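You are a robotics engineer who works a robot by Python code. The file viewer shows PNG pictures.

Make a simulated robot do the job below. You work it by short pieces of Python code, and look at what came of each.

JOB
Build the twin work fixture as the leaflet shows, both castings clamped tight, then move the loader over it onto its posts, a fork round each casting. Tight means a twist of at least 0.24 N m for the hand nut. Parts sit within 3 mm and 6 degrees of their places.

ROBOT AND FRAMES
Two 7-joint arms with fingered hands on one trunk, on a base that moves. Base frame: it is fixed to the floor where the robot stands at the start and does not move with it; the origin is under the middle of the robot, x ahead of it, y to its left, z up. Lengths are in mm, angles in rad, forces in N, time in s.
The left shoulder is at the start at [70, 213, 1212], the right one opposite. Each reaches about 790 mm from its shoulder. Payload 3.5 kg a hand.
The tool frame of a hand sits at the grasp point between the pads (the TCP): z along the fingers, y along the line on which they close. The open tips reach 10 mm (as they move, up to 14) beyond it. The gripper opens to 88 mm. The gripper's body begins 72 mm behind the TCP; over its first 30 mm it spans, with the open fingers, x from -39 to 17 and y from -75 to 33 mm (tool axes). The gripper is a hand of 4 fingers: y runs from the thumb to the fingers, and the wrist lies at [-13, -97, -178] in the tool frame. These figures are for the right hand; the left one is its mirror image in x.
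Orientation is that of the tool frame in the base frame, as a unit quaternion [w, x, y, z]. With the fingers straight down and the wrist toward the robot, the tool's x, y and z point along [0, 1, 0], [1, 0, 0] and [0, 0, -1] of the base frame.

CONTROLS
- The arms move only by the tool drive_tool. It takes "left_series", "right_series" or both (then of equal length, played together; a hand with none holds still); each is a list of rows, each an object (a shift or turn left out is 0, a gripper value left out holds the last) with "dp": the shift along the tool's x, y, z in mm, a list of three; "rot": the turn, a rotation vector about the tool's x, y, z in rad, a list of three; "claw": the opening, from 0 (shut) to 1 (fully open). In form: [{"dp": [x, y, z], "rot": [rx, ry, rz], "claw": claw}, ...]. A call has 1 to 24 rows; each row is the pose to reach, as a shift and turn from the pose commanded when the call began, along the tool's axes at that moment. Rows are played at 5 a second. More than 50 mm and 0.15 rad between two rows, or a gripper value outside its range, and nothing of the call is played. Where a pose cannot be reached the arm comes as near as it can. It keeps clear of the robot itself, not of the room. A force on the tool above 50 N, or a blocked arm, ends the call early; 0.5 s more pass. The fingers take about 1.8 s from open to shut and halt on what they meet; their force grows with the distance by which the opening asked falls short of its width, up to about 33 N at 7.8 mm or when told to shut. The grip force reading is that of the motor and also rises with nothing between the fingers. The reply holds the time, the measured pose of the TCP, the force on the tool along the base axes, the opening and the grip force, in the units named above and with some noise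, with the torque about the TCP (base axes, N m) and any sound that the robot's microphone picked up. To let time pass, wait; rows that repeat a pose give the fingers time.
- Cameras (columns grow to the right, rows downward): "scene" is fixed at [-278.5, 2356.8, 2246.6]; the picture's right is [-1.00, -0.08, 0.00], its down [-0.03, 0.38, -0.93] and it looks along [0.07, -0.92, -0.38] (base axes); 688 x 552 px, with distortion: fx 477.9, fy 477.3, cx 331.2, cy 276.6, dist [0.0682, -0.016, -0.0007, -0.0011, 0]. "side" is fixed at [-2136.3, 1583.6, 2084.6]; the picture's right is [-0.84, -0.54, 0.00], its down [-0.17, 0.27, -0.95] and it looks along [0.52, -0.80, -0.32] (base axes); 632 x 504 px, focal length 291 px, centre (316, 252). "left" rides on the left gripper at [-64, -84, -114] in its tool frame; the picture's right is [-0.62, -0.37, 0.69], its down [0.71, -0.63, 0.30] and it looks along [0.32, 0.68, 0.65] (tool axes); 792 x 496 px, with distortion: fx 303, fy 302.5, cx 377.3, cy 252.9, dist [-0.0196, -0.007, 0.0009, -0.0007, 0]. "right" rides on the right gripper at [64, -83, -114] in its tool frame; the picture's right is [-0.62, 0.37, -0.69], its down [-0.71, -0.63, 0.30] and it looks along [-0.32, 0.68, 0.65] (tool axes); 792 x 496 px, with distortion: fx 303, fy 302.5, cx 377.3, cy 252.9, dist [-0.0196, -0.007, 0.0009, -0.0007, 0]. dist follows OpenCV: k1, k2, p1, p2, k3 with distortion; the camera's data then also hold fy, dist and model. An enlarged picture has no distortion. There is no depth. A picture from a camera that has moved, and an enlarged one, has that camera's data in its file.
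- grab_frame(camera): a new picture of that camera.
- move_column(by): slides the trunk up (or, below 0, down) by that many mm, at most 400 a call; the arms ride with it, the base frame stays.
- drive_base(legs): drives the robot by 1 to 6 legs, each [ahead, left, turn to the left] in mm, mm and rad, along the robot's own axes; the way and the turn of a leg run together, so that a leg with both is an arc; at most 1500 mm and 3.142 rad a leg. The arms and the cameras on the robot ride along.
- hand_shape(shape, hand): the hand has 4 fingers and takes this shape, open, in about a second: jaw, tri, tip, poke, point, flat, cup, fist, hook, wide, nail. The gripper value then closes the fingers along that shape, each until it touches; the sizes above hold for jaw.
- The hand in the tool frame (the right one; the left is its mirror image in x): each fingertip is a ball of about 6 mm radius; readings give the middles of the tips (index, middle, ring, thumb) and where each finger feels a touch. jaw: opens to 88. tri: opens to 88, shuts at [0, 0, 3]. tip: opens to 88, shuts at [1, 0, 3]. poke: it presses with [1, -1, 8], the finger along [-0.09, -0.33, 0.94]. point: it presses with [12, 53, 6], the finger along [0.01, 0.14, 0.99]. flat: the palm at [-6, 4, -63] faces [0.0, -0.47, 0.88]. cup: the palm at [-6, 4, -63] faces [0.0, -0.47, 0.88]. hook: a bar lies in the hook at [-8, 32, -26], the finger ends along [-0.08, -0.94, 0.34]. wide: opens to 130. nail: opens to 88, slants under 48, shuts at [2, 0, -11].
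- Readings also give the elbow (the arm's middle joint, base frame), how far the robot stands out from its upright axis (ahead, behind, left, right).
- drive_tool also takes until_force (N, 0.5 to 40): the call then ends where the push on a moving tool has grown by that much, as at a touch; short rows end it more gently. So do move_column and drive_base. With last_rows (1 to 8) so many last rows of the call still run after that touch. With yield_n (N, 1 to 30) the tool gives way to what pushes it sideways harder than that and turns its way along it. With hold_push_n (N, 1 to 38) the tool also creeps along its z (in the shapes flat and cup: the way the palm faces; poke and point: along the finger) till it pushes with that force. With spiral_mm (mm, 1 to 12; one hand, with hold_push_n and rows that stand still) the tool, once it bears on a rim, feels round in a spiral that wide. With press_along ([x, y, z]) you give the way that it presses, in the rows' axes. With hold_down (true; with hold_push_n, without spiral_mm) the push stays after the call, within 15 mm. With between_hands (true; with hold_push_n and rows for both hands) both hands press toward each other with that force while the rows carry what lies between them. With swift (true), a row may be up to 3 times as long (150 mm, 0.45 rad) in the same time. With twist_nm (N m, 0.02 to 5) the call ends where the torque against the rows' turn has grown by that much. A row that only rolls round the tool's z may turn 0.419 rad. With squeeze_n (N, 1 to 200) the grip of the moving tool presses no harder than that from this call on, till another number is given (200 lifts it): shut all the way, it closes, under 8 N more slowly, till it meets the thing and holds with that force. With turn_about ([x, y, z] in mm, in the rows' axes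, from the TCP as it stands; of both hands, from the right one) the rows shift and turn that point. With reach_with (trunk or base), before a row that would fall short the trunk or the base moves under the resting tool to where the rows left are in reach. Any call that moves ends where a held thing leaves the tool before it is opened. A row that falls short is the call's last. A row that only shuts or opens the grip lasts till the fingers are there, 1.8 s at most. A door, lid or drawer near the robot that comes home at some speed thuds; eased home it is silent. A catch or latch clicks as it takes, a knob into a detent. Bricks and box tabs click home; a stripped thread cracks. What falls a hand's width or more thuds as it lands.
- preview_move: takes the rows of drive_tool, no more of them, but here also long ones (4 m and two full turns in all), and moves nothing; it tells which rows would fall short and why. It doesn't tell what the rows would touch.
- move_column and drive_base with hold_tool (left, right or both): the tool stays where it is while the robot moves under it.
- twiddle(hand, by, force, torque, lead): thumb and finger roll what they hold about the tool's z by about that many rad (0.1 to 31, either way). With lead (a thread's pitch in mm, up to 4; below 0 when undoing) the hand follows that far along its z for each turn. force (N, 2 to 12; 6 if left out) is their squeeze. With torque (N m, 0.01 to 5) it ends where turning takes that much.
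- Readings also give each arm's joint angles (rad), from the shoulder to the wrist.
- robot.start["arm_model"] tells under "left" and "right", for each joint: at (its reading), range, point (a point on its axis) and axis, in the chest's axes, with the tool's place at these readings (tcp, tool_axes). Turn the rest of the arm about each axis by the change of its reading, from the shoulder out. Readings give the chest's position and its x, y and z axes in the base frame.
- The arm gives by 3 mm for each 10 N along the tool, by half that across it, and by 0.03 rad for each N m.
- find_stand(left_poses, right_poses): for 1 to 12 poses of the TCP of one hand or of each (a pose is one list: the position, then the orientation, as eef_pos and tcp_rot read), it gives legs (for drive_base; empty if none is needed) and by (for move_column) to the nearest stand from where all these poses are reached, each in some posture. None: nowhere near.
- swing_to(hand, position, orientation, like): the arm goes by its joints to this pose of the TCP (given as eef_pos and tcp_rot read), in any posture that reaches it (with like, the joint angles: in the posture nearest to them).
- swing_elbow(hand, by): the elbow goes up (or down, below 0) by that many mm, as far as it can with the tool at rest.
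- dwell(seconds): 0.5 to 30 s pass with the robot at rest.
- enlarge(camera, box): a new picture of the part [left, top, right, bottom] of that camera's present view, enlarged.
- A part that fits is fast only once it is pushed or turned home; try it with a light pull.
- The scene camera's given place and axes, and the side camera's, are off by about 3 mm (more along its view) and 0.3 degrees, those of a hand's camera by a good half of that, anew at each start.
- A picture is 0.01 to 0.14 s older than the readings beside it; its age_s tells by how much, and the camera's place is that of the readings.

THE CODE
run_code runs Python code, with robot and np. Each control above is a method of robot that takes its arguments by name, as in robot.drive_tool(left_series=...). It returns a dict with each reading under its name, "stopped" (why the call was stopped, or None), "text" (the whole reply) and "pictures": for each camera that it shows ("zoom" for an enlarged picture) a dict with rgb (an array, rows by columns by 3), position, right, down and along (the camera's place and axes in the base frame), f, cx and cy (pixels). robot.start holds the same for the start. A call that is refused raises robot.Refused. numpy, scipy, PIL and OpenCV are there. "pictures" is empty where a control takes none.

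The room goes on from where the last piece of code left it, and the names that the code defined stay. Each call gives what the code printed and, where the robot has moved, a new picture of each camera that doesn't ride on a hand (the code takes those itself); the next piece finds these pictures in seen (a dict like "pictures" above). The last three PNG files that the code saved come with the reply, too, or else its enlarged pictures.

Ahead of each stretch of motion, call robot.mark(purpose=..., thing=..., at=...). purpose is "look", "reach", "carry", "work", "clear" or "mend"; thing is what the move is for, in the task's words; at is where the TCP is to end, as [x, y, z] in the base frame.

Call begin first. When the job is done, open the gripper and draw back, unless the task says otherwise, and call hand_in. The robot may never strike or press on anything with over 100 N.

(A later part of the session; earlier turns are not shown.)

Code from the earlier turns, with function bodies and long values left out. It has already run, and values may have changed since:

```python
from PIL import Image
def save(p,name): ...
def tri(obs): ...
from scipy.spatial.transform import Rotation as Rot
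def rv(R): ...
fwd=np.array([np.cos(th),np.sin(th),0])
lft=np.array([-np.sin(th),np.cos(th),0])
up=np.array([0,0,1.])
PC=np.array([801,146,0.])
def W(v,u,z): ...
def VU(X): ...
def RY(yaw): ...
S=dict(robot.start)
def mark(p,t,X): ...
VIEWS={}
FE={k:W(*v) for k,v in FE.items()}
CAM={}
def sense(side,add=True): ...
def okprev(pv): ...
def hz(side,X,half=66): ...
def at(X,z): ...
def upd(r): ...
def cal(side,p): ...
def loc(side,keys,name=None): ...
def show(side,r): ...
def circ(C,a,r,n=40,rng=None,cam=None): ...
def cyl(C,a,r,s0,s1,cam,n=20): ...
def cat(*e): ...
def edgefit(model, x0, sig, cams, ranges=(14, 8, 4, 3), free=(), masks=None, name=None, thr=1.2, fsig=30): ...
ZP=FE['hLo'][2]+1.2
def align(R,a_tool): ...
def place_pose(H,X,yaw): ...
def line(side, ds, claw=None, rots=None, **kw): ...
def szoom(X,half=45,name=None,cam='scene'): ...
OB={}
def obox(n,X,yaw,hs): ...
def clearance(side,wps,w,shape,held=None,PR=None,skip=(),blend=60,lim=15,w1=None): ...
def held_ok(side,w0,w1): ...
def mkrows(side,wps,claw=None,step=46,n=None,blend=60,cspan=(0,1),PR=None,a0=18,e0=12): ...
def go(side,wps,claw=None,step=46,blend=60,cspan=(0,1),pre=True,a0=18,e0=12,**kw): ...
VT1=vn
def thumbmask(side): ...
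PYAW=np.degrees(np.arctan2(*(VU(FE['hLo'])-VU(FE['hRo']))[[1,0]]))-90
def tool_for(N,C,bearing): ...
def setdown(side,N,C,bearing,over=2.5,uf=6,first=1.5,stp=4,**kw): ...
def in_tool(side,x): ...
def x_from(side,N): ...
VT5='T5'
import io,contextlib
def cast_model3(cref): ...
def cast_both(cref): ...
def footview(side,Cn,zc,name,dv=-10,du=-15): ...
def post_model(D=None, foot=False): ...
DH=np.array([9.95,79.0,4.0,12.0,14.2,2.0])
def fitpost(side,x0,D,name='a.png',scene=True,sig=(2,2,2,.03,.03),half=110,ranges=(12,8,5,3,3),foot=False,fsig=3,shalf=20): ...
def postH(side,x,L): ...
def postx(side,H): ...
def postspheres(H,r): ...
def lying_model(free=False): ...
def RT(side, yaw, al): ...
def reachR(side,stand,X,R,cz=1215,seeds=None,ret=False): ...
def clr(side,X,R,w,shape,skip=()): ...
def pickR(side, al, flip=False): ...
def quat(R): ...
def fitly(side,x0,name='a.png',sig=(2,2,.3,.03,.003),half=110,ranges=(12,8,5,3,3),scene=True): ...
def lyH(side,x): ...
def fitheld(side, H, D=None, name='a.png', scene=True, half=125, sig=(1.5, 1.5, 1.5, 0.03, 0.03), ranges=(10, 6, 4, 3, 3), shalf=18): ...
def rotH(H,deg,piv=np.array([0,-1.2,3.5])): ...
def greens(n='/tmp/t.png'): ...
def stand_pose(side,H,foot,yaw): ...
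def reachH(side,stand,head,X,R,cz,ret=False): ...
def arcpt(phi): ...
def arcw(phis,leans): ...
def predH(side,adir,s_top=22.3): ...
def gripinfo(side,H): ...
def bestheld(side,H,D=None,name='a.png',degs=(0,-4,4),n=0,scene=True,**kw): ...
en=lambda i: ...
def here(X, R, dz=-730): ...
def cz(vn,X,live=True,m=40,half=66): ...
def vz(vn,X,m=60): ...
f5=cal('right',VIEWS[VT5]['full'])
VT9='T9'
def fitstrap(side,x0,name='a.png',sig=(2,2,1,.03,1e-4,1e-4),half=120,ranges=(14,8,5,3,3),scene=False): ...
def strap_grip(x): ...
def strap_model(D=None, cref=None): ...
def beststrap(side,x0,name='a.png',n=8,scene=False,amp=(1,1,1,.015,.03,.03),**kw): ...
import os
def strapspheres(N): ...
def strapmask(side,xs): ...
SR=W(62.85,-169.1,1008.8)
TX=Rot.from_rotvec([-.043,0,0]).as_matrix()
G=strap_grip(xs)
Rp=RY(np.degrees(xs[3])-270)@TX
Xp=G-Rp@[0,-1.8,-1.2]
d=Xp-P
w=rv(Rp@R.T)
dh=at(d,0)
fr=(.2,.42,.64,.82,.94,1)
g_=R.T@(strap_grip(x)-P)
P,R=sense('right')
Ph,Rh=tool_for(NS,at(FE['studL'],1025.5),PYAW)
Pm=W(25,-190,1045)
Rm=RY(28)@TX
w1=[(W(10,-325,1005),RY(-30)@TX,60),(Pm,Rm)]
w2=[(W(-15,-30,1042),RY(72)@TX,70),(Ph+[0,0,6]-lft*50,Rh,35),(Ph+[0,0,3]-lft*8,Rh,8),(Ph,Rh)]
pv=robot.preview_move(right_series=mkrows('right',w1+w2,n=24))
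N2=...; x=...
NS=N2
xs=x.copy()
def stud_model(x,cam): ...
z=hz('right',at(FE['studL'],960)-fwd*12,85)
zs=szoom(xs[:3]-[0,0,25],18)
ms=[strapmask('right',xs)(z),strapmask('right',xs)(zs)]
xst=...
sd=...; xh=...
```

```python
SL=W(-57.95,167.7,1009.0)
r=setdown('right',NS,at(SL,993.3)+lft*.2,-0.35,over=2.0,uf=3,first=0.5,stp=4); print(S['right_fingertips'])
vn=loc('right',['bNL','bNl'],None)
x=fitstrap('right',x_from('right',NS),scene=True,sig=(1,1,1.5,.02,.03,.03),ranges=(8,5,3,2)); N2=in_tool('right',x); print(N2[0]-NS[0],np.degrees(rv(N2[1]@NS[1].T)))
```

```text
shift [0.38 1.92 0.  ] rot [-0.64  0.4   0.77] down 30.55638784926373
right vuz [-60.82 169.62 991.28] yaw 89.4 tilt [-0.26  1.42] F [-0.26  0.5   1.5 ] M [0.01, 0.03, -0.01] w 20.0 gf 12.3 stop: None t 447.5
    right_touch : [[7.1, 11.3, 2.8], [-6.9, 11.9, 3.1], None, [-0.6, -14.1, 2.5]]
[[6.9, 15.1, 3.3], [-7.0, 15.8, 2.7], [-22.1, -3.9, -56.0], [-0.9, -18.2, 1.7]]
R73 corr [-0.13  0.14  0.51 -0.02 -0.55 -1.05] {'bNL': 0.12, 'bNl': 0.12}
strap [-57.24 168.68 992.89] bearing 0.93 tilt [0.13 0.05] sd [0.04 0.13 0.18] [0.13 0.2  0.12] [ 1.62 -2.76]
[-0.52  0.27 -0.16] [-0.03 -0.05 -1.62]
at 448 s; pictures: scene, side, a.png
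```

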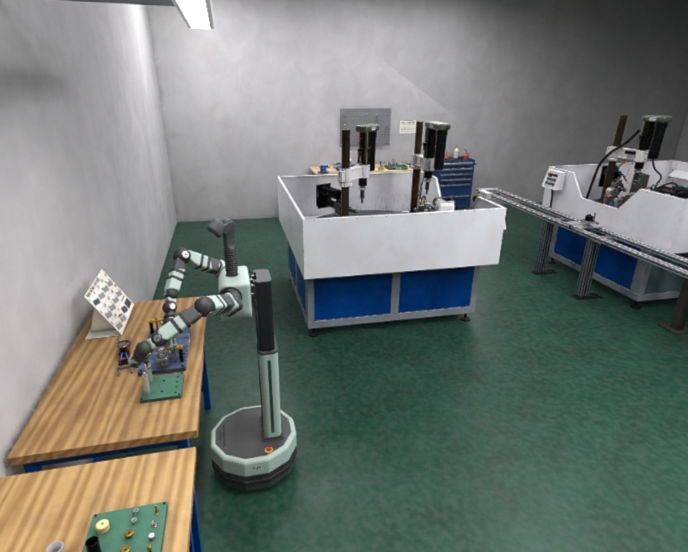

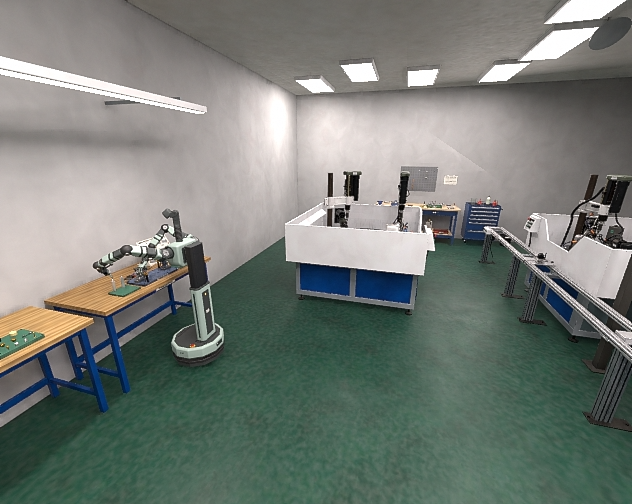

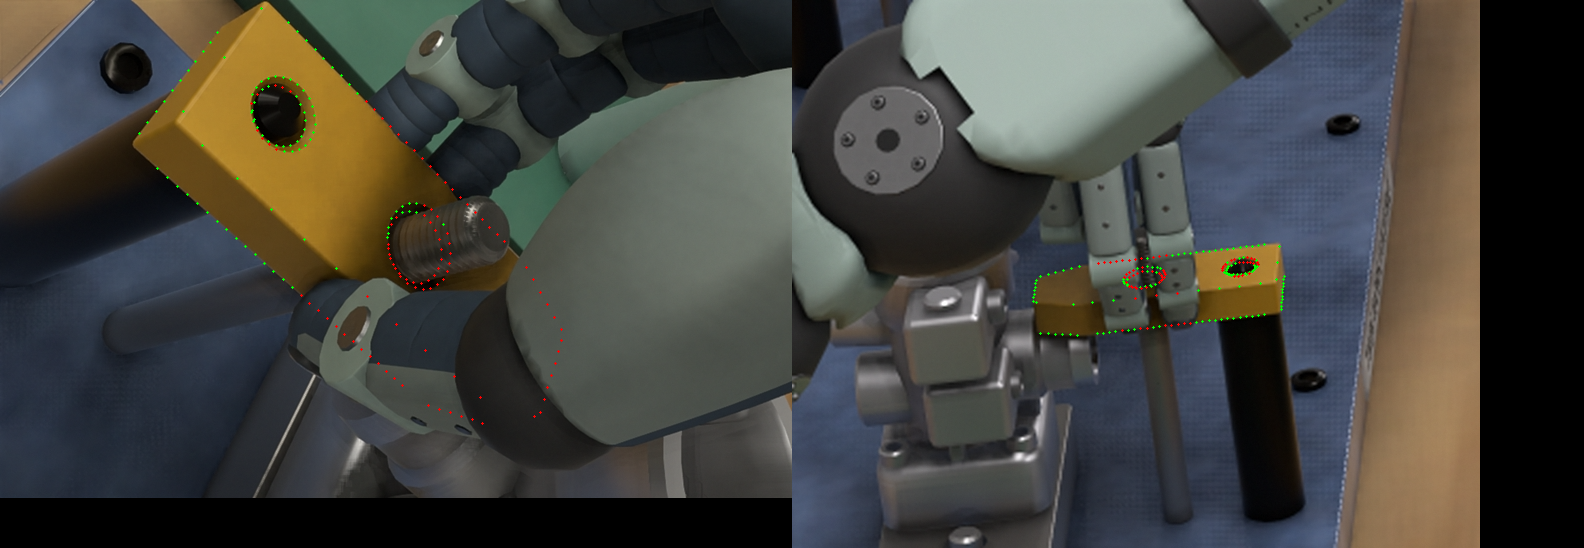

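```python
def washer_model(D=None):
    def m(x,cam):
        d=x[5:] if D is None else D; C=x[:3]; a=Rot.from_rotvec([x[3],x[4],0]).apply([0,0,1.]); ro,ri,t,c,ci=d
        return cat(circ(C,a,ro-c,40),circ(C-a*(t-c),a,ro,24,rng=(-75,75),cam=cam),circ(C,a,ri+ci,26),circ(C-a*ci,a,ri,18,rng=(100,260),cam=cam),circ(C-a*(t-ci),a,ri,10,rng=(130,230),cam=cam))
    return m
WS={}
for nm,X in(('w1',W(-72,-305,891)),('w2',W(-79,-376,891))):
    f9=cal('right',VIEWS[VT9]['full']); Y,e=tri([(f9,*((230,231) if nm=='w1' else (64,349))),(f5,*((109,440) if nm=='w1' else (230,378)))]); print(VU(Y),e)
    cams=[c for c in(vz(VT9,Y),vz(VT5,Y),vz(VT1,Y)) if c is not None]
    x,sd=edgefit(washer_model(),np.array([*Y,0,0,12,5.4,3,.4,.6]),np.array([2,2,2,1e-4,1e-4,1,.5,1,.2,.3]),cams,free=(1,2),fsig=3,ranges=(14,10,6,4,3,2),name='a.png' if nm=='w1' else 'b.png',thr=.8)
    print(nm,VU(x[:3]),x[5:],edgefit.off.ravel()); WS[nm]=x
for px in(((213,204),(122,464)),((104,290),(207,402))):
    Y,e=tri([(f9,*px[0]),(f5,*px[1])]); print('rib',VU(Y),e)
```

```text
[ -67.54 -297.48  891.07] [1.0, 1.0]
w1 [ -67.73 -297.65  892.01] [12.16  5.33  3.52  0.22  0.02] [ 0.   -0.    1.52 -5.52  2.06  2.65]
[ -80.43 -377.07  890.22] [0.76, 0.76]
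w2 [ -80.63 -376.67  891.33] [11.88  5.43  3.49 -0.    0.08] [ 0.    0.    6.15 -5.83  1.54 -1.37]
rib [ -82.87 -296.65  899.8 ] [0.4, 0.4]
rib [ -85.43 -354.2   892.32] [1.32, 1.32]
at 448 s; pictures: a.png, b.png
```

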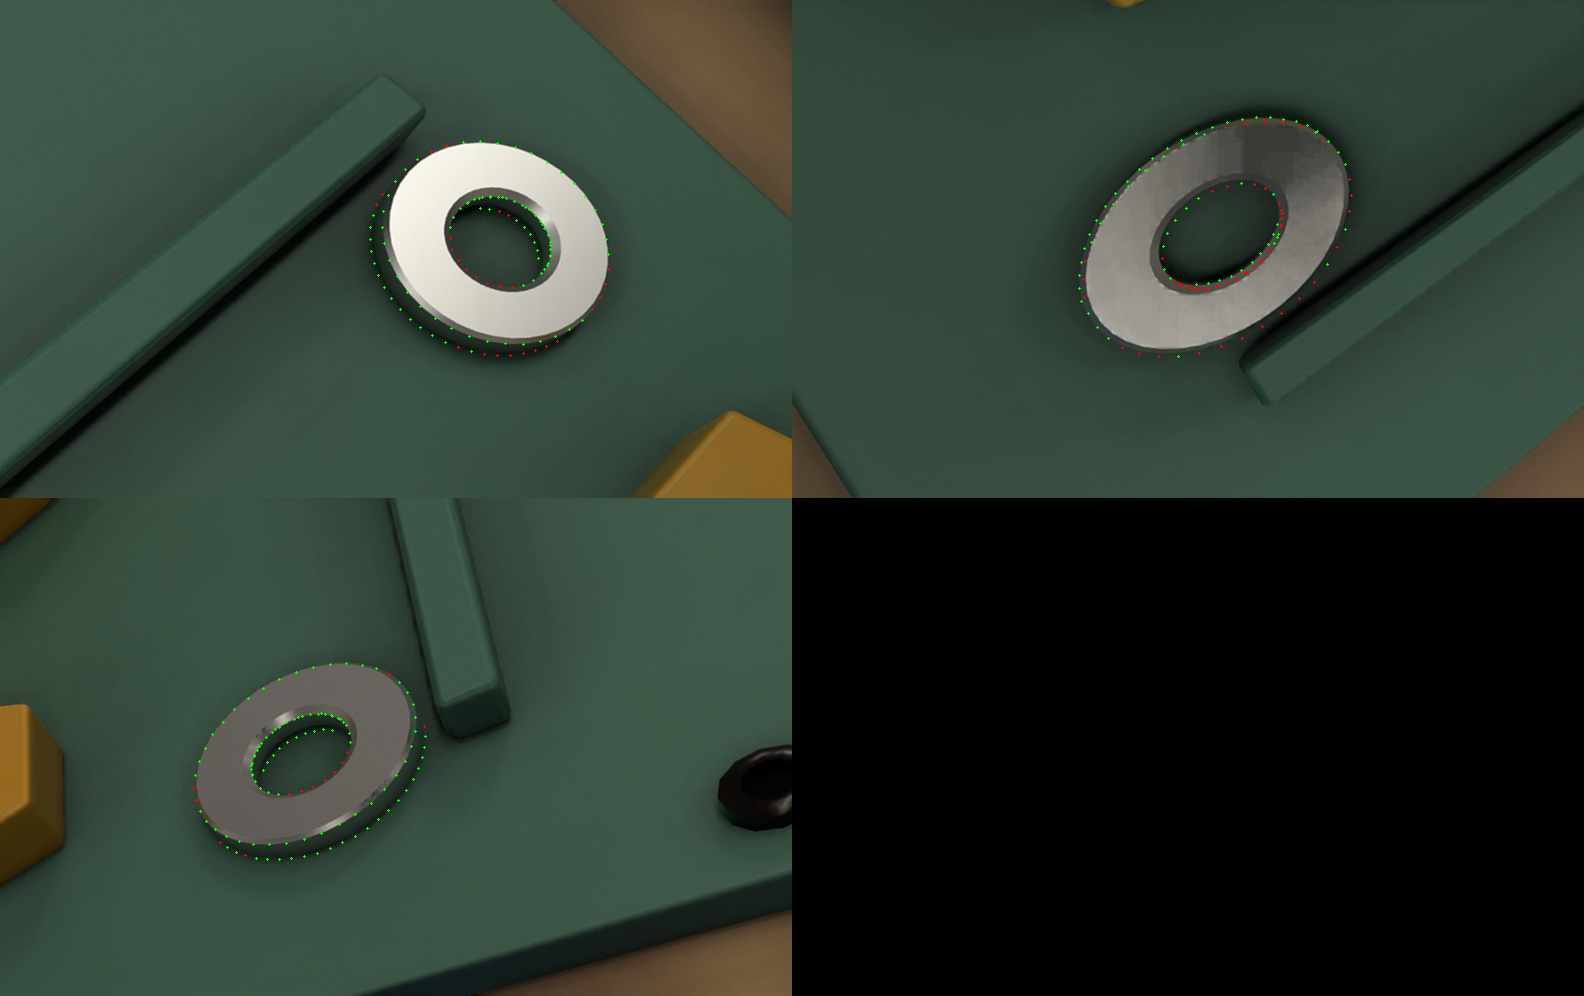

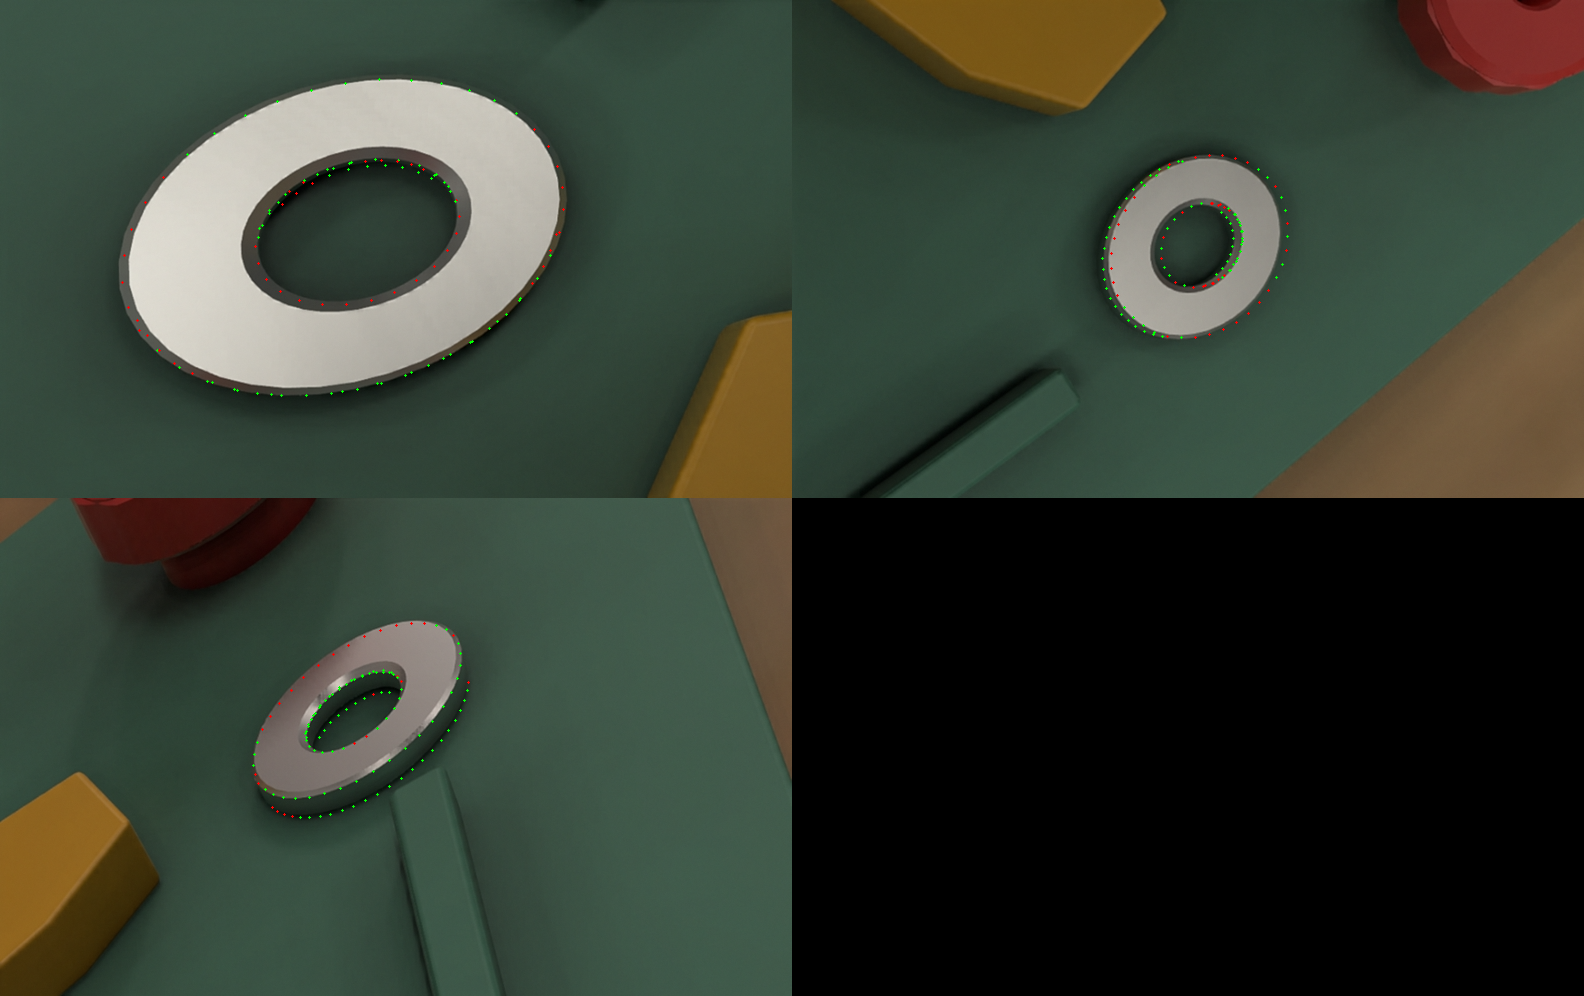

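```python
DW=np.array([12.0,5.3,4.0,.5,.8]); ZT=888.0
obox('strapL',at(SL,987)-fwd*4,0,[38,13,6]); obox('rib',W(-86,-325,890),90,[30,3,3])
P,R=sense('right'); X1=at(WS['w1'][:3],892); Pw=at(X1,922); Rw=RY(90)
wps=[(P+[0,0,44],R,18),(W(-62,-270,1030),Rw,70),(Pw,Rw)]
clearance('right',wps,37,'tri',lim=25)
rr=mkrows('right',wps,a0=12); rows=[{'claw':37/88}]+rr
pv=robot.preview_move(right_series=rows); print(len(rows),pv['text'][:200])
if okprev(pv):
    mark('reach','washer',X1)
    r=upd(robot.drive_tool(right_series=rows)); 
    r=upd(robot.hand_shape(shape='nail',hand='right')); show('right',r); print(S['right_fingertips']); save(CAM['right'],'c.png')
    save(szoom(at(SL,985),16),'b.png')
def fitwasher(side,x0,name='a.png',sig=(2,2,.7,1e-4,1e-4),half=70,ranges=(14,10,6,4,3,2),scene=False,mask=True):
    sense(side); z=hz(side,np.array(x0[:3]),half); cams=[z]+([szoom(np.array(x0[:3]),12)] if scene else []); fitwasher.z=z
    x,sd=edgefit(washer_model(DW),np.array(x0[:5],float),np.array(sig),cams,ranges=ranges,free=(1,),fsig=3,name=name,thr=.9,masks=[thumbmask(side)(z) if mask else None,None][:len(cams)])
    print('washer',VU(x[:3]),'tilt',np.degrees(x[3:5]),'sd',sd[:3],np.degrees(sd[3:]),edgefit.off[1:].ravel()); return x
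vn=loc('right',['bNR','bNr','bNl'],None)
xw=fitwasher('right',[*X1,0,0],ranges=(24,16,10,6,4,2))
```

```text
clearance {'studL': (11.0, '0%', [-22, 6, -30]), 'castL': (15.8, '0%', [-22, 6, -30]), 'castL_blk': (16.3, '0%', [-24, 31, -28]), 'castL_spg': (16.9, '0%', [-8, 24, 2]), 'heelLp': (17.8, '0%', [7, 24, 2]), 'heelLpin': (22.1, '1%', [7, 24, 2]), 'strapL': (2.9, '0%', [0, -24, 2]), 'rib': (24.5, '100%', [0, -24, 2])}
17 every row is in reach
right fingertips at the last pose, as now bent (base frame): [[814.0, -146.0, 919.0], [827.0, -141.0, 919.0], [847.0, -155.0, 978.0], [831.0, -175.0, 920.0]]
right vuz [ -67.16 -298.44  921.07] yaw 90.1 tilt [-0.19 -0.08] F [ 0.22  0.04 -0.4 ] M [-0.01, 0.03, -0.03] w 78.7 gf 0.1 stop: None t 454.0
[[1.2, 45.8, 2.9], [-8.4, -2.3, -38.3], [-21.6, -5.6, -45.1], [-0.1, -50.3, 0.8]]
R74 corr [ 0.19  0.48  0.1   1.74 -0.46 -0.04] {'bNR': 0.05}
washer [ -67.72 -297.75  892.57] tilt [ 0. -0.] sd [0.04 0.11 0.16] [0.01 0.01] []
at 454 s; pictures: scene, side, c.png, b.png, a.png
```

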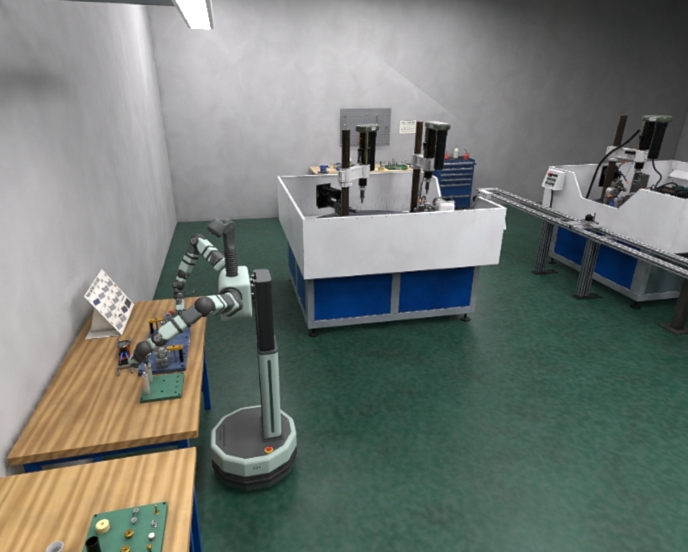

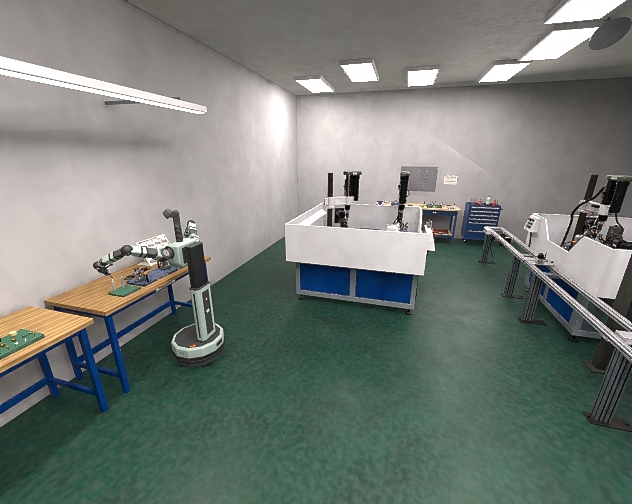

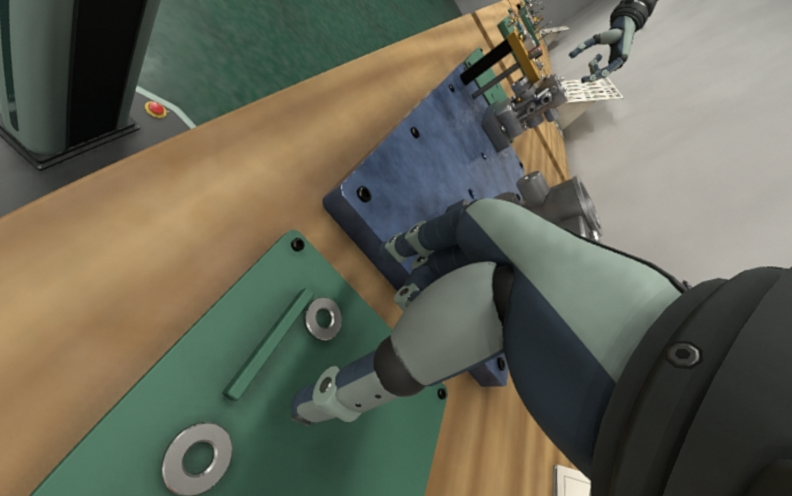

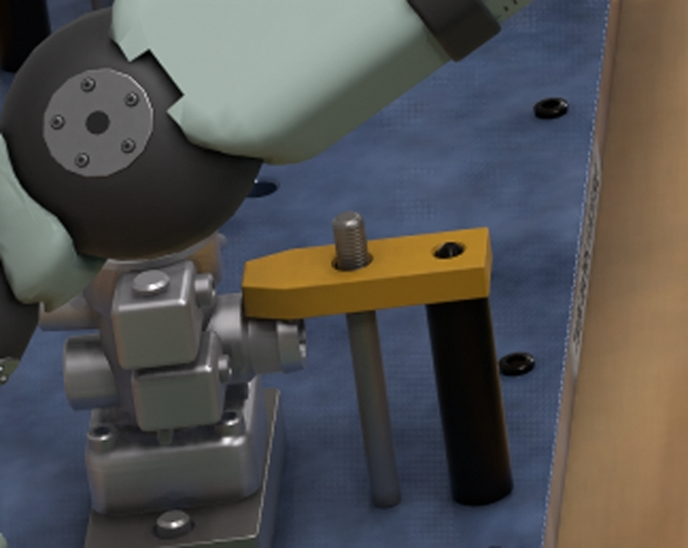

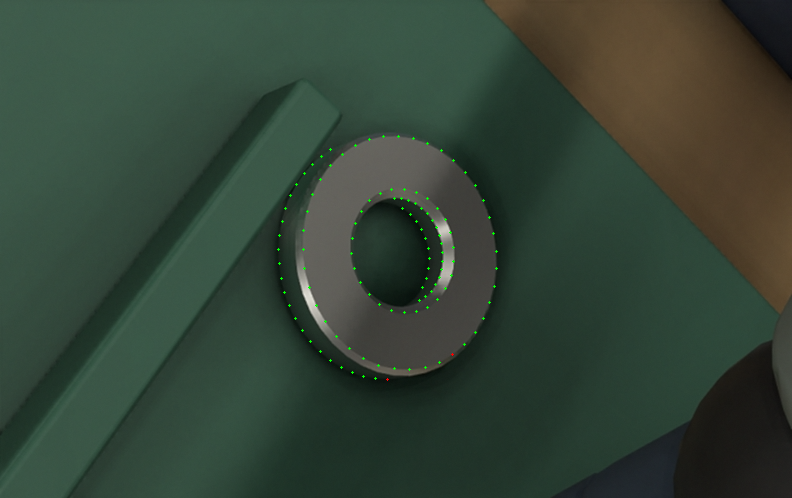

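```python
P,R=sense('right'); Rp=RY(90); Xp=at(xw[:3],xw[2]+9)-Rp@[1,-1,0]; d=Xp-P; w=rv(Rp@R.T); dh=at(d,0)
fr=(.15,.35,.55,.72,.87,1)
r=line('right',[dh*min(1,f*2)+[0,0,d[2]*f] for f in fr],rots=[w]*len(fr),claw=34/88); print(S['right_fingertips'])
xw=fitwasher('right',xw,half=90); P,R=sense('right'); print('washer top in tool',R.T@(xw[:3]-P))
```

```text
right vuz [ -67.54 -296.88  900.28] yaw 90.1 tilt [ 0.18 -0.15] F [0.43 0.39 0.5 ] M [0.01, 0.0, 0.03] w 34.8 gf 0.0 stop: None t 455.9
[[1.4, 21.9, -10.9], [-7.3, -2.4, -39.9], [-22.6, -6.2, -46.8], [0.8, -23.9, -11.8]]
washer [ -68.52 -297.38  891.35] tilt [ 0. -0.] sd [0.05 0.15 0.19] [0.01 0.01] []
washer top in tool [ 1.   -0.48  8.93]
at 456 s; pictures: scene, side, a.png
```

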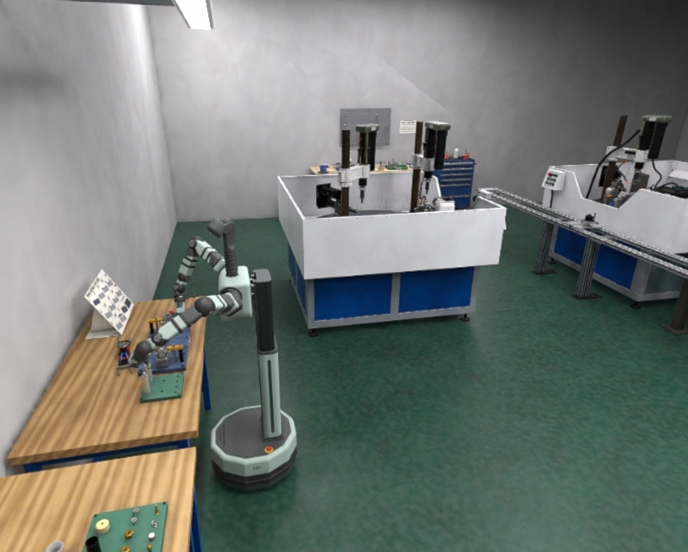

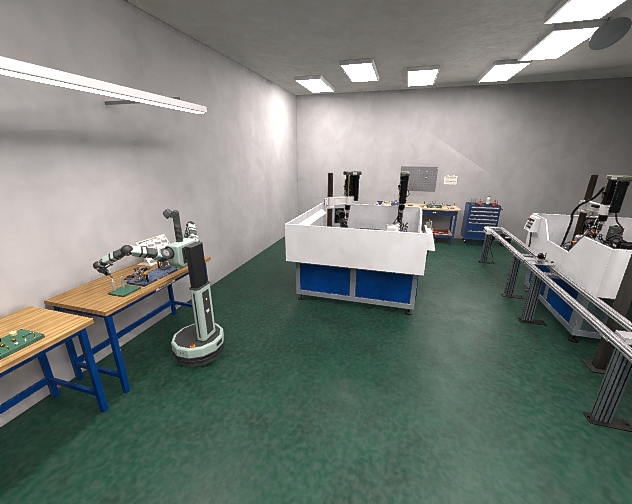

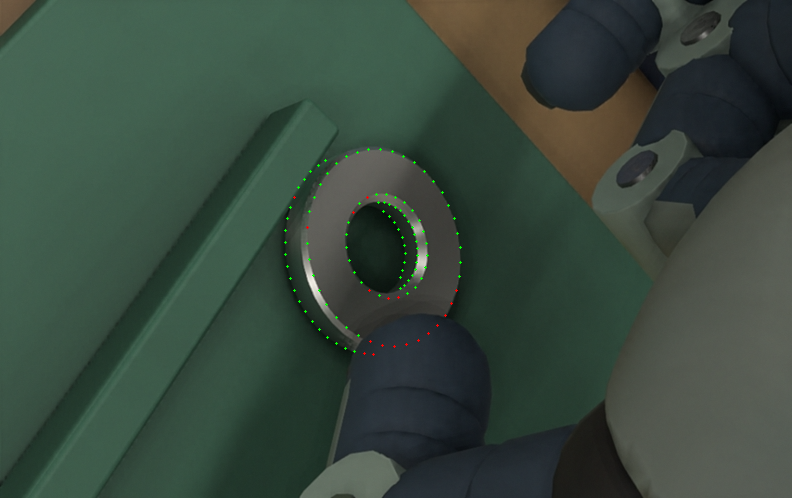

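```python
def nailpick(side,dxy,down,sq=5):
    zs=list(np.linspace(4,down,int(down/4)+1))
    r=line(side,[np.array(dxy)*min(1,z_/8)-[0,0,z_] for z_ in zs],until_force=2.5); print(S[side+'_fingertips'])
    if r['stopped'] is None and S.get(side+'_touch') is None: print('no touch yet')
    r=upd(robot.drive_tool(**{side+'_series':[{'claw':0.0}]*2},squeeze_n=sq,hold_push_n=3)); show(side,r); print(S[side+'_fingertips']); return r
P,R=sense('right')
r=nailpick('right',R@[0,.5,0],20)
xw=fitwasher('right',xw,half=90,sig=(2,2,1.5,.05,.05)); P,R=sense('right'); print('washer top in tool',R.T@(xw[:3]-P))
```

```text
right vuz [ -66.53 -294.77  883.17] yaw 90.0 tilt [ 0.23 -0.13] F [-0.17  0.47  0.7 ] M [0.03, 0.0, 0.0] w 34.3 gf 0.0 stop: stopped in row 6 (right hand): the force on the tool changed by as much as was asked; the commanded pose now lies on the row's line, as far along as the tool got t 457.9
    right_touch : [[4.6, 21.3, -4.4], None, None, None]
    stopped in row 6 (right hand) : the force on the tool changed by as much as was asked; the commanded pose now lies on the row's line, as far along as the tool got
[[0.8, 22.8, -10.4], [-7.3, -2.4, -39.9], [-21.4, -6.2, -45.9], [1.7, -23.4, -12.4]]
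right vuz [ -66.03 -295.94  884.04] yaw 90.1 tilt [ 0.24 -0.16] F [-0.79 -0.18  4.7 ] M [0.0, 0.05, 0.02] w 18.0 gf 4.4 stop: None t 459.9
    right_mean force : [0.08, -0.41, 4.32]
    right_touch : [[2.4, 10.9, -6.4], None, None, [3.1, -12.8, -7.0]]
[[1.5, 13.4, -10.1], [-7.2, -1.6, -46.3], [-21.1, -5.0, -51.1], [2.3, -17.5, -11.3]]
washer [ -67.94 -295.96  891.47] tilt [ 0.02 -0.14] sd [0.16 0.51 0.56] [0.38 0.42] []
washer top in tool [ 1.88 -0.04 -7.44]
at 460 s; pictures: scene, side, a.png
```

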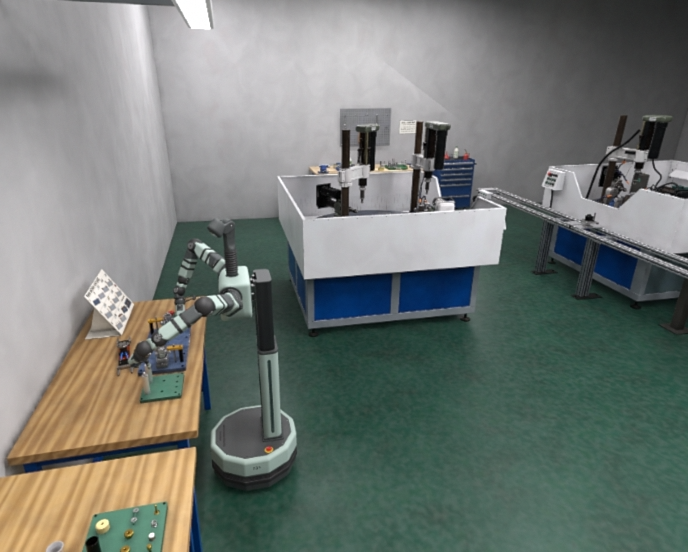

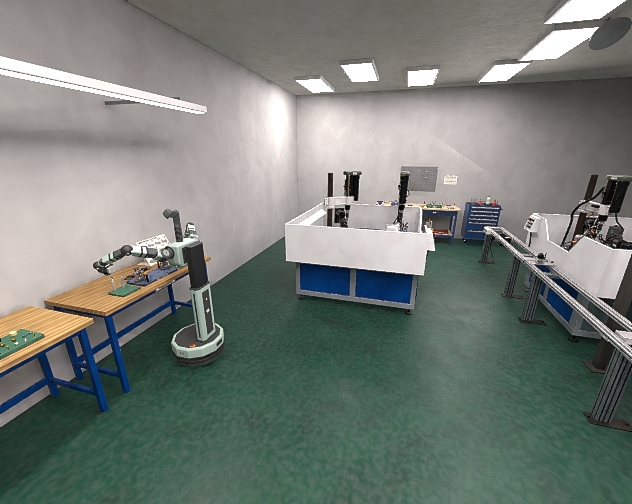

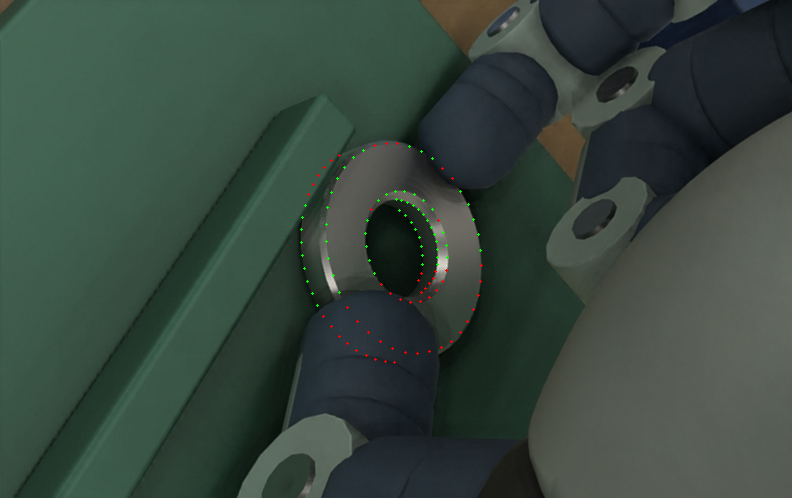

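```python
def washH(side,x):
    P,R=sense(side); a=Rot.from_rotvec([x[3],x[4],0]).apply([0,0,-1.]); at_=R.T@a; top=R.T@(x[:3]-P); return dict(a=at_,top=top,bot=top+4*at_)
def bestwasher(side,x0,name='a.png',n=8,scene=False,amp=(1,1,1,.08,.08)):
    rng=np.random.default_rng(3); out=[]
    for i in range(n):
        xs_=np.array(x0[:5])+(rng.normal(size=5)*amp if i else 0); f=io.StringIO()
        with contextlib.redirect_stdout(f): xx=fitwasher(side,xs_,'/tmp/t.png',scene=scene,sig=(2,2,1.5,.15,.15),half=90)
        g,im=greens(); out.append((g,xx,im,f.getvalue()))
    out.sort(key=lambda o:-o[0]); print([o[0] for o in out]); print(out[0][3],out[1][3],end=''); Image.fromarray(out[0][2]).save(name); os.remove('/tmp/t.png'); return out[0][1]
HW=washH('right',xw)
mark('carry','washer',at(SR,990))
r=line('right',[[0,0,z_] for z_ in(3,8,15)]); print(S['right_fingertips'])
xw=bestwasher('right',postx('right',HW)); HW=washH('right',xw); print(HW)
```

```text
right vuz [ -67.34 -295.69  899.02] yaw 90.0 tilt [ 0.21 -0.15] F [-0.26  0.18 -0.7 ] M [-0.01, 0.01, 0.03] w 17.6 gf 5.1 stop: None t 460.8
    right_touch : [[1.0, 11.3, -6.0], None, None, [2.4, -12.6, -6.9]]
[[1.5, 13.4, -10.1], [-7.0, -1.7, -48.0], [-21.2, -4.1, -53.9], [2.3, -17.5, -11.3]]
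[360, 360, 355, 345, 200, 190, 180, 165]
washer [ -69.85 -296.27  906.36] tilt [0.45 0.31] sd [0.13 0.45 0.49] [0.36 0.42] []
 washer [ -69.81 -296.2   906.27] tilt [0.42 0.19] sd [0.13 0.46 0.5 ] [0.36 0.43] []
{'a': array([0.01, 0.01, 1.  ]), 'top': array([ 2.48, -0.6 , -7.35]), 'bot': array([ 2.51, -0.55, -3.35])}
at 461 s; pictures: scene, side, a.png
```

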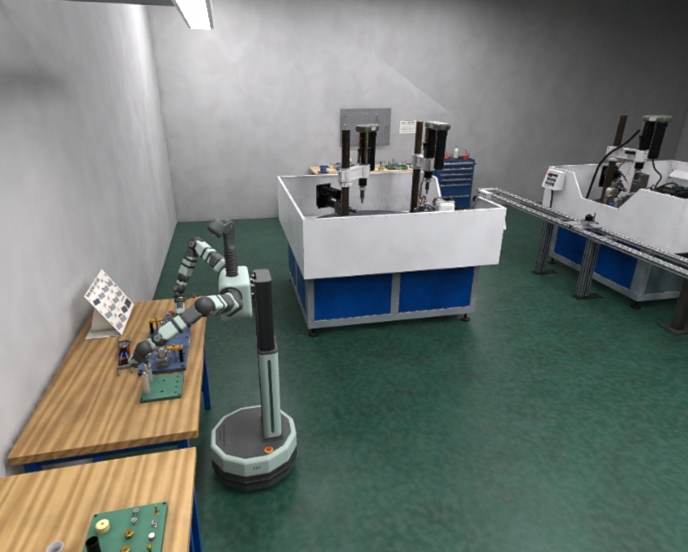

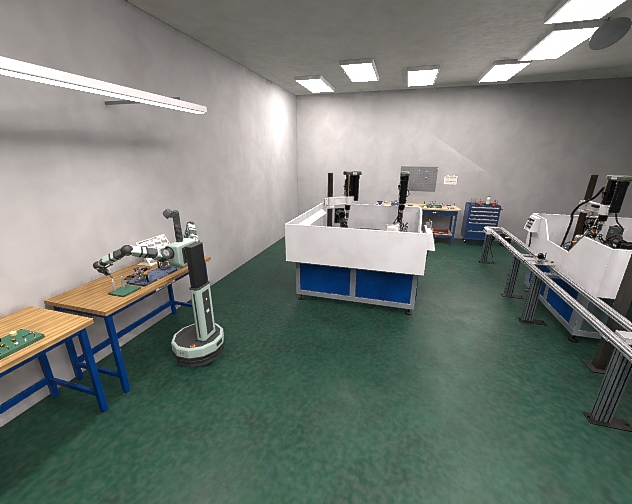

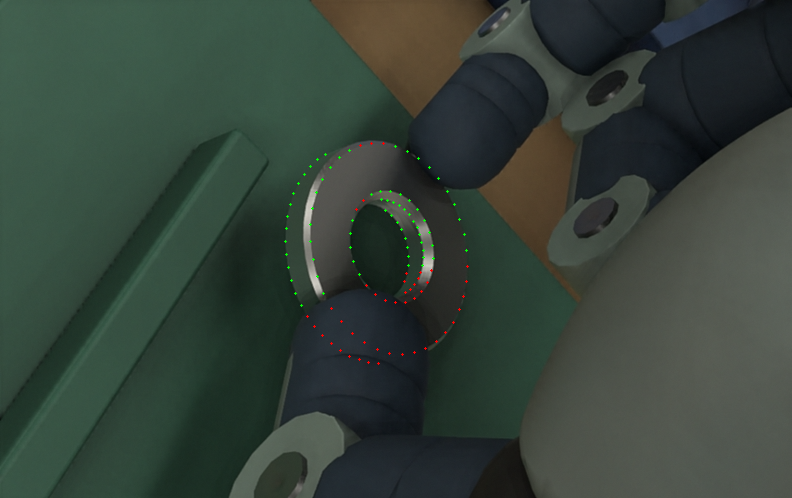

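```python
P,R=sense('right'); Ph,Rh=place_pose(HW,at(SR,1012.3),90)
wps=[(W(-40,-292,960),R,40),(Ph+[0,0,8]-lft*75-fwd*8,Rh,40),(Ph+[0,0,3]-lft*8,Rh,8),(Ph,Rh)]
clearance('right',wps,24,'tip',lim=25)
r=go('right',wps,step=20,a0=5,e0=3); print(S['right_fingertips'])
vn=loc('right',['bFR','bNr','postL','bNl','bFl'],'b.png')
xw=bestwasher('right',postx('right',HW),n=5,amp=(.6,.6,.6,.04,.04)); H2=washH('right',xw); print(H2)
```

```text
clearance {'bench': (12.5, '0%', [0, 18, 2]), 'trayR': (3.0, '0%', [0, 18, 2]), 'rib': (9.7, '0%', [0, -18, 2]), 'castR_blk': (14.1, '58%', [2, 28, -19]), 'studR': (-6.3, '94%', [0, 18, 2]), 'strapR': (8.2, '100%', [0, 18, 2]), 'heelRpin': (22.1, '94%', [0, 18, 2])}
right vuz [  65.43 -168.22 1007.29] yaw 90.2 tilt [ 0.3  -0.59] F [-0.6   0.08 -0.7 ] M [0.04, 0.01, -0.02] w 17.6 gf 5.7 stop: None t 465.4
    right_touch : [[1.5, 10.8, -6.3], None, None, [3.1, -13.0, -6.3]]
[[1.5, 13.4, -10.1], [-7.0, -1.7, -48.0], [-21.2, -4.1, -53.9], [2.3, -17.5, -11.3]]
R75 corr [ 0.16  2.72  0.56  0.81  0.44 -1.71] {'bFR': 0.1, 'bNr': 0.15, 'postL': 0.18, 'bNl': 0.06, 'bFl': 0.17}
[370, 365, 365, 365, 190]
washer [  63.54 -169.6  1016.18] tilt [ 0.37 -0.21] sd [0.13 0.45 0.5 ] [0.36 0.43] []
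 washer [  63.54 -169.59 1016.15] tilt [0.44 0.01] sd [0.13 0.46 0.51] [0.36 0.45] []
{'a': array([0.  , 0.01, 1.  ]), 'top': array([ 2.33, -0.49, -7.08]), 'bot': array([ 2.34, -0.44, -3.08])}
at 465 s; pictures: scene, side, b.png, a.png
```

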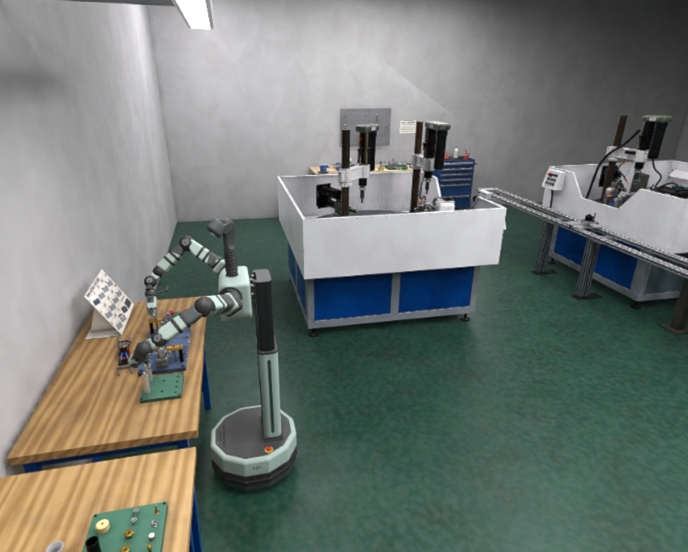

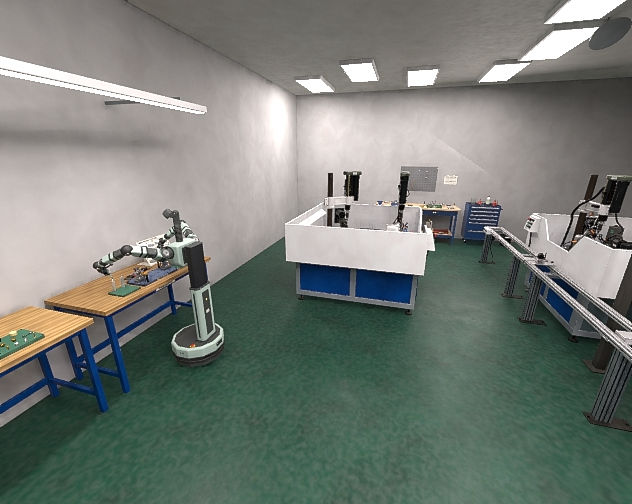

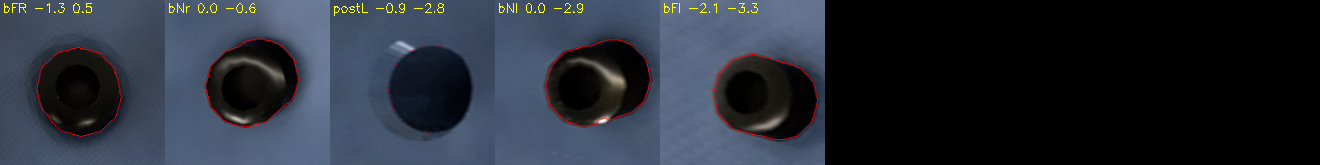

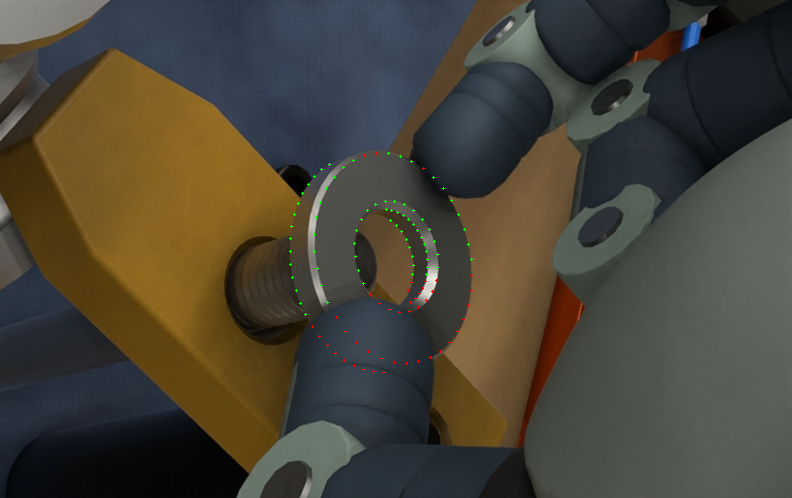

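```python
HW={k:(HW[k]+H2[k])/2 for k in HW}
def ontostud(side,Hh,St,zend,uf=2,over=1.0,stp=3.5,first=.8):
    P,R=sense(side); Rt=align(R,Hh['a']); b_=P+R@Hh['bot']; P1=at(St,b_[2]-first)-Rt@Hh['bot']; w=rv(Rt@R.T); d=P1-P; tot=b_[2]-first-zend+over
    zs=[0]+list(np.linspace(2,tot,int(tot/stp)+1)); print('shift',VU(d+PC),'rot',np.degrees(w))
    r=line(side,[d-[0,0,z_] for z_ in zs],rots=[w]*len(zs),until_force=uf); P,R=sense(side); print('bottom at',VU(P+R@Hh['bot'])); return r
r=ontostud('right',HW,SR,993.2); print(S['right_fingertips'])
vn=loc('right',['bFR','bNr','postL','bNl','bFl'],None)
xw=bestwasher('right',postx('right',HW),n=4,amp=(.6,.6,.6,.04,.04))
```

```text
shift [-0.63  0.52 -0.81] rot [-0.29  0.07 -0.  ]
right vuz [  64.27 -168.41  989.9 ] yaw 90.1 tilt [ 0.24 -1.09] F [ 1.26 -1.02  1.5 ] M [-0.02, 0.01, 0.01] w 17.6 gf 5.1 stop: stopped in row 7 (right hand): the force on the tool changed by as much as was asked; the commanded pose now lies on the row's line, as far along as the tool got t 467.6
    right_touch : [[1.3, 11.6, -5.9], None, None, [2.6, -13.3, -6.3]]
    stopped in row 7 (right hand) : the force on the tool changed by as much as was asked; the commanded pose now lies on the row's line, as far along as the tool got
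bottom at [  61.83 -168.85  993.11]
[[1.5, 13.4, -10.1], [-7.0, -1.7, -48.0], [-21.2, -4.1, -53.9], [2.3, -17.5, -11.3]]
R76 corr [0.09 1.65 0.5  0.46 0.2  0.3 ] {'bFR': 0.08, 'bNr': 0.14, 'postL': 0.2, 'bNl': 0.04, 'bFl': 0.04}
[275, 265, 225, 210]
washer [  62.9  -167.95  996.51] tilt [0.72 0.54] sd [0.14 0.48 0.54] [0.45 0.48] []
 washer [  62.78 -168.06  996.69] tilt [0.57 0.73] sd [0.15 0.48 0.55] [0.45 0.48] []
at 468 s; pictures: scene, side, a.png
```

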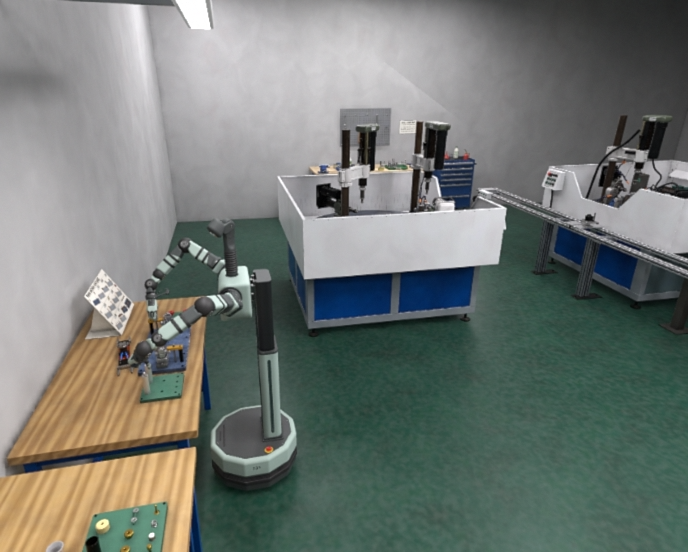

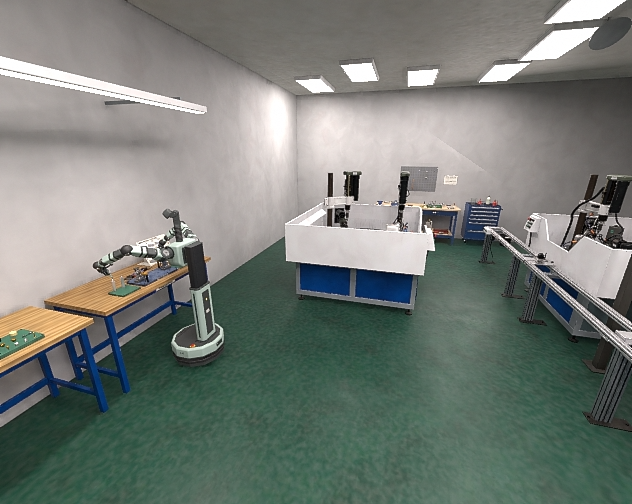

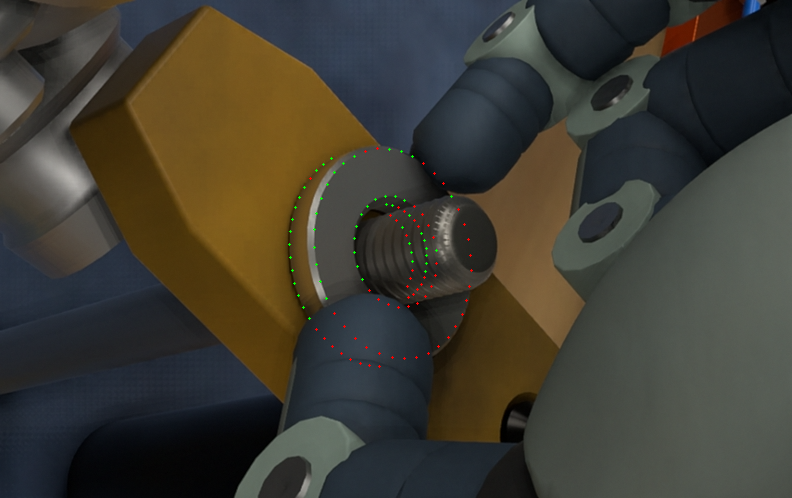

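```python
import inspect
print(VU(WS['w2'][:3]), VU(SR), VU(SL))
p=robot.grab_frame(camera='right')['pictures']['right']
Image.fromarray(p['rgb']).save('a.png')
z=szoom(W(-40,-400,895),90); Image.fromarray(z['rgb']).save('b.png')
z=szoom(W(0,0,960),330); Image.fromarray(z['rgb']).save('c.png')
```

```text
[ -80.63 -376.67  891.33] [  62.85 -169.1  1008.8 ] [ -57.95  167.7  1009.  ]
at 468 s; pictures: a.png, b.png, c.png
```

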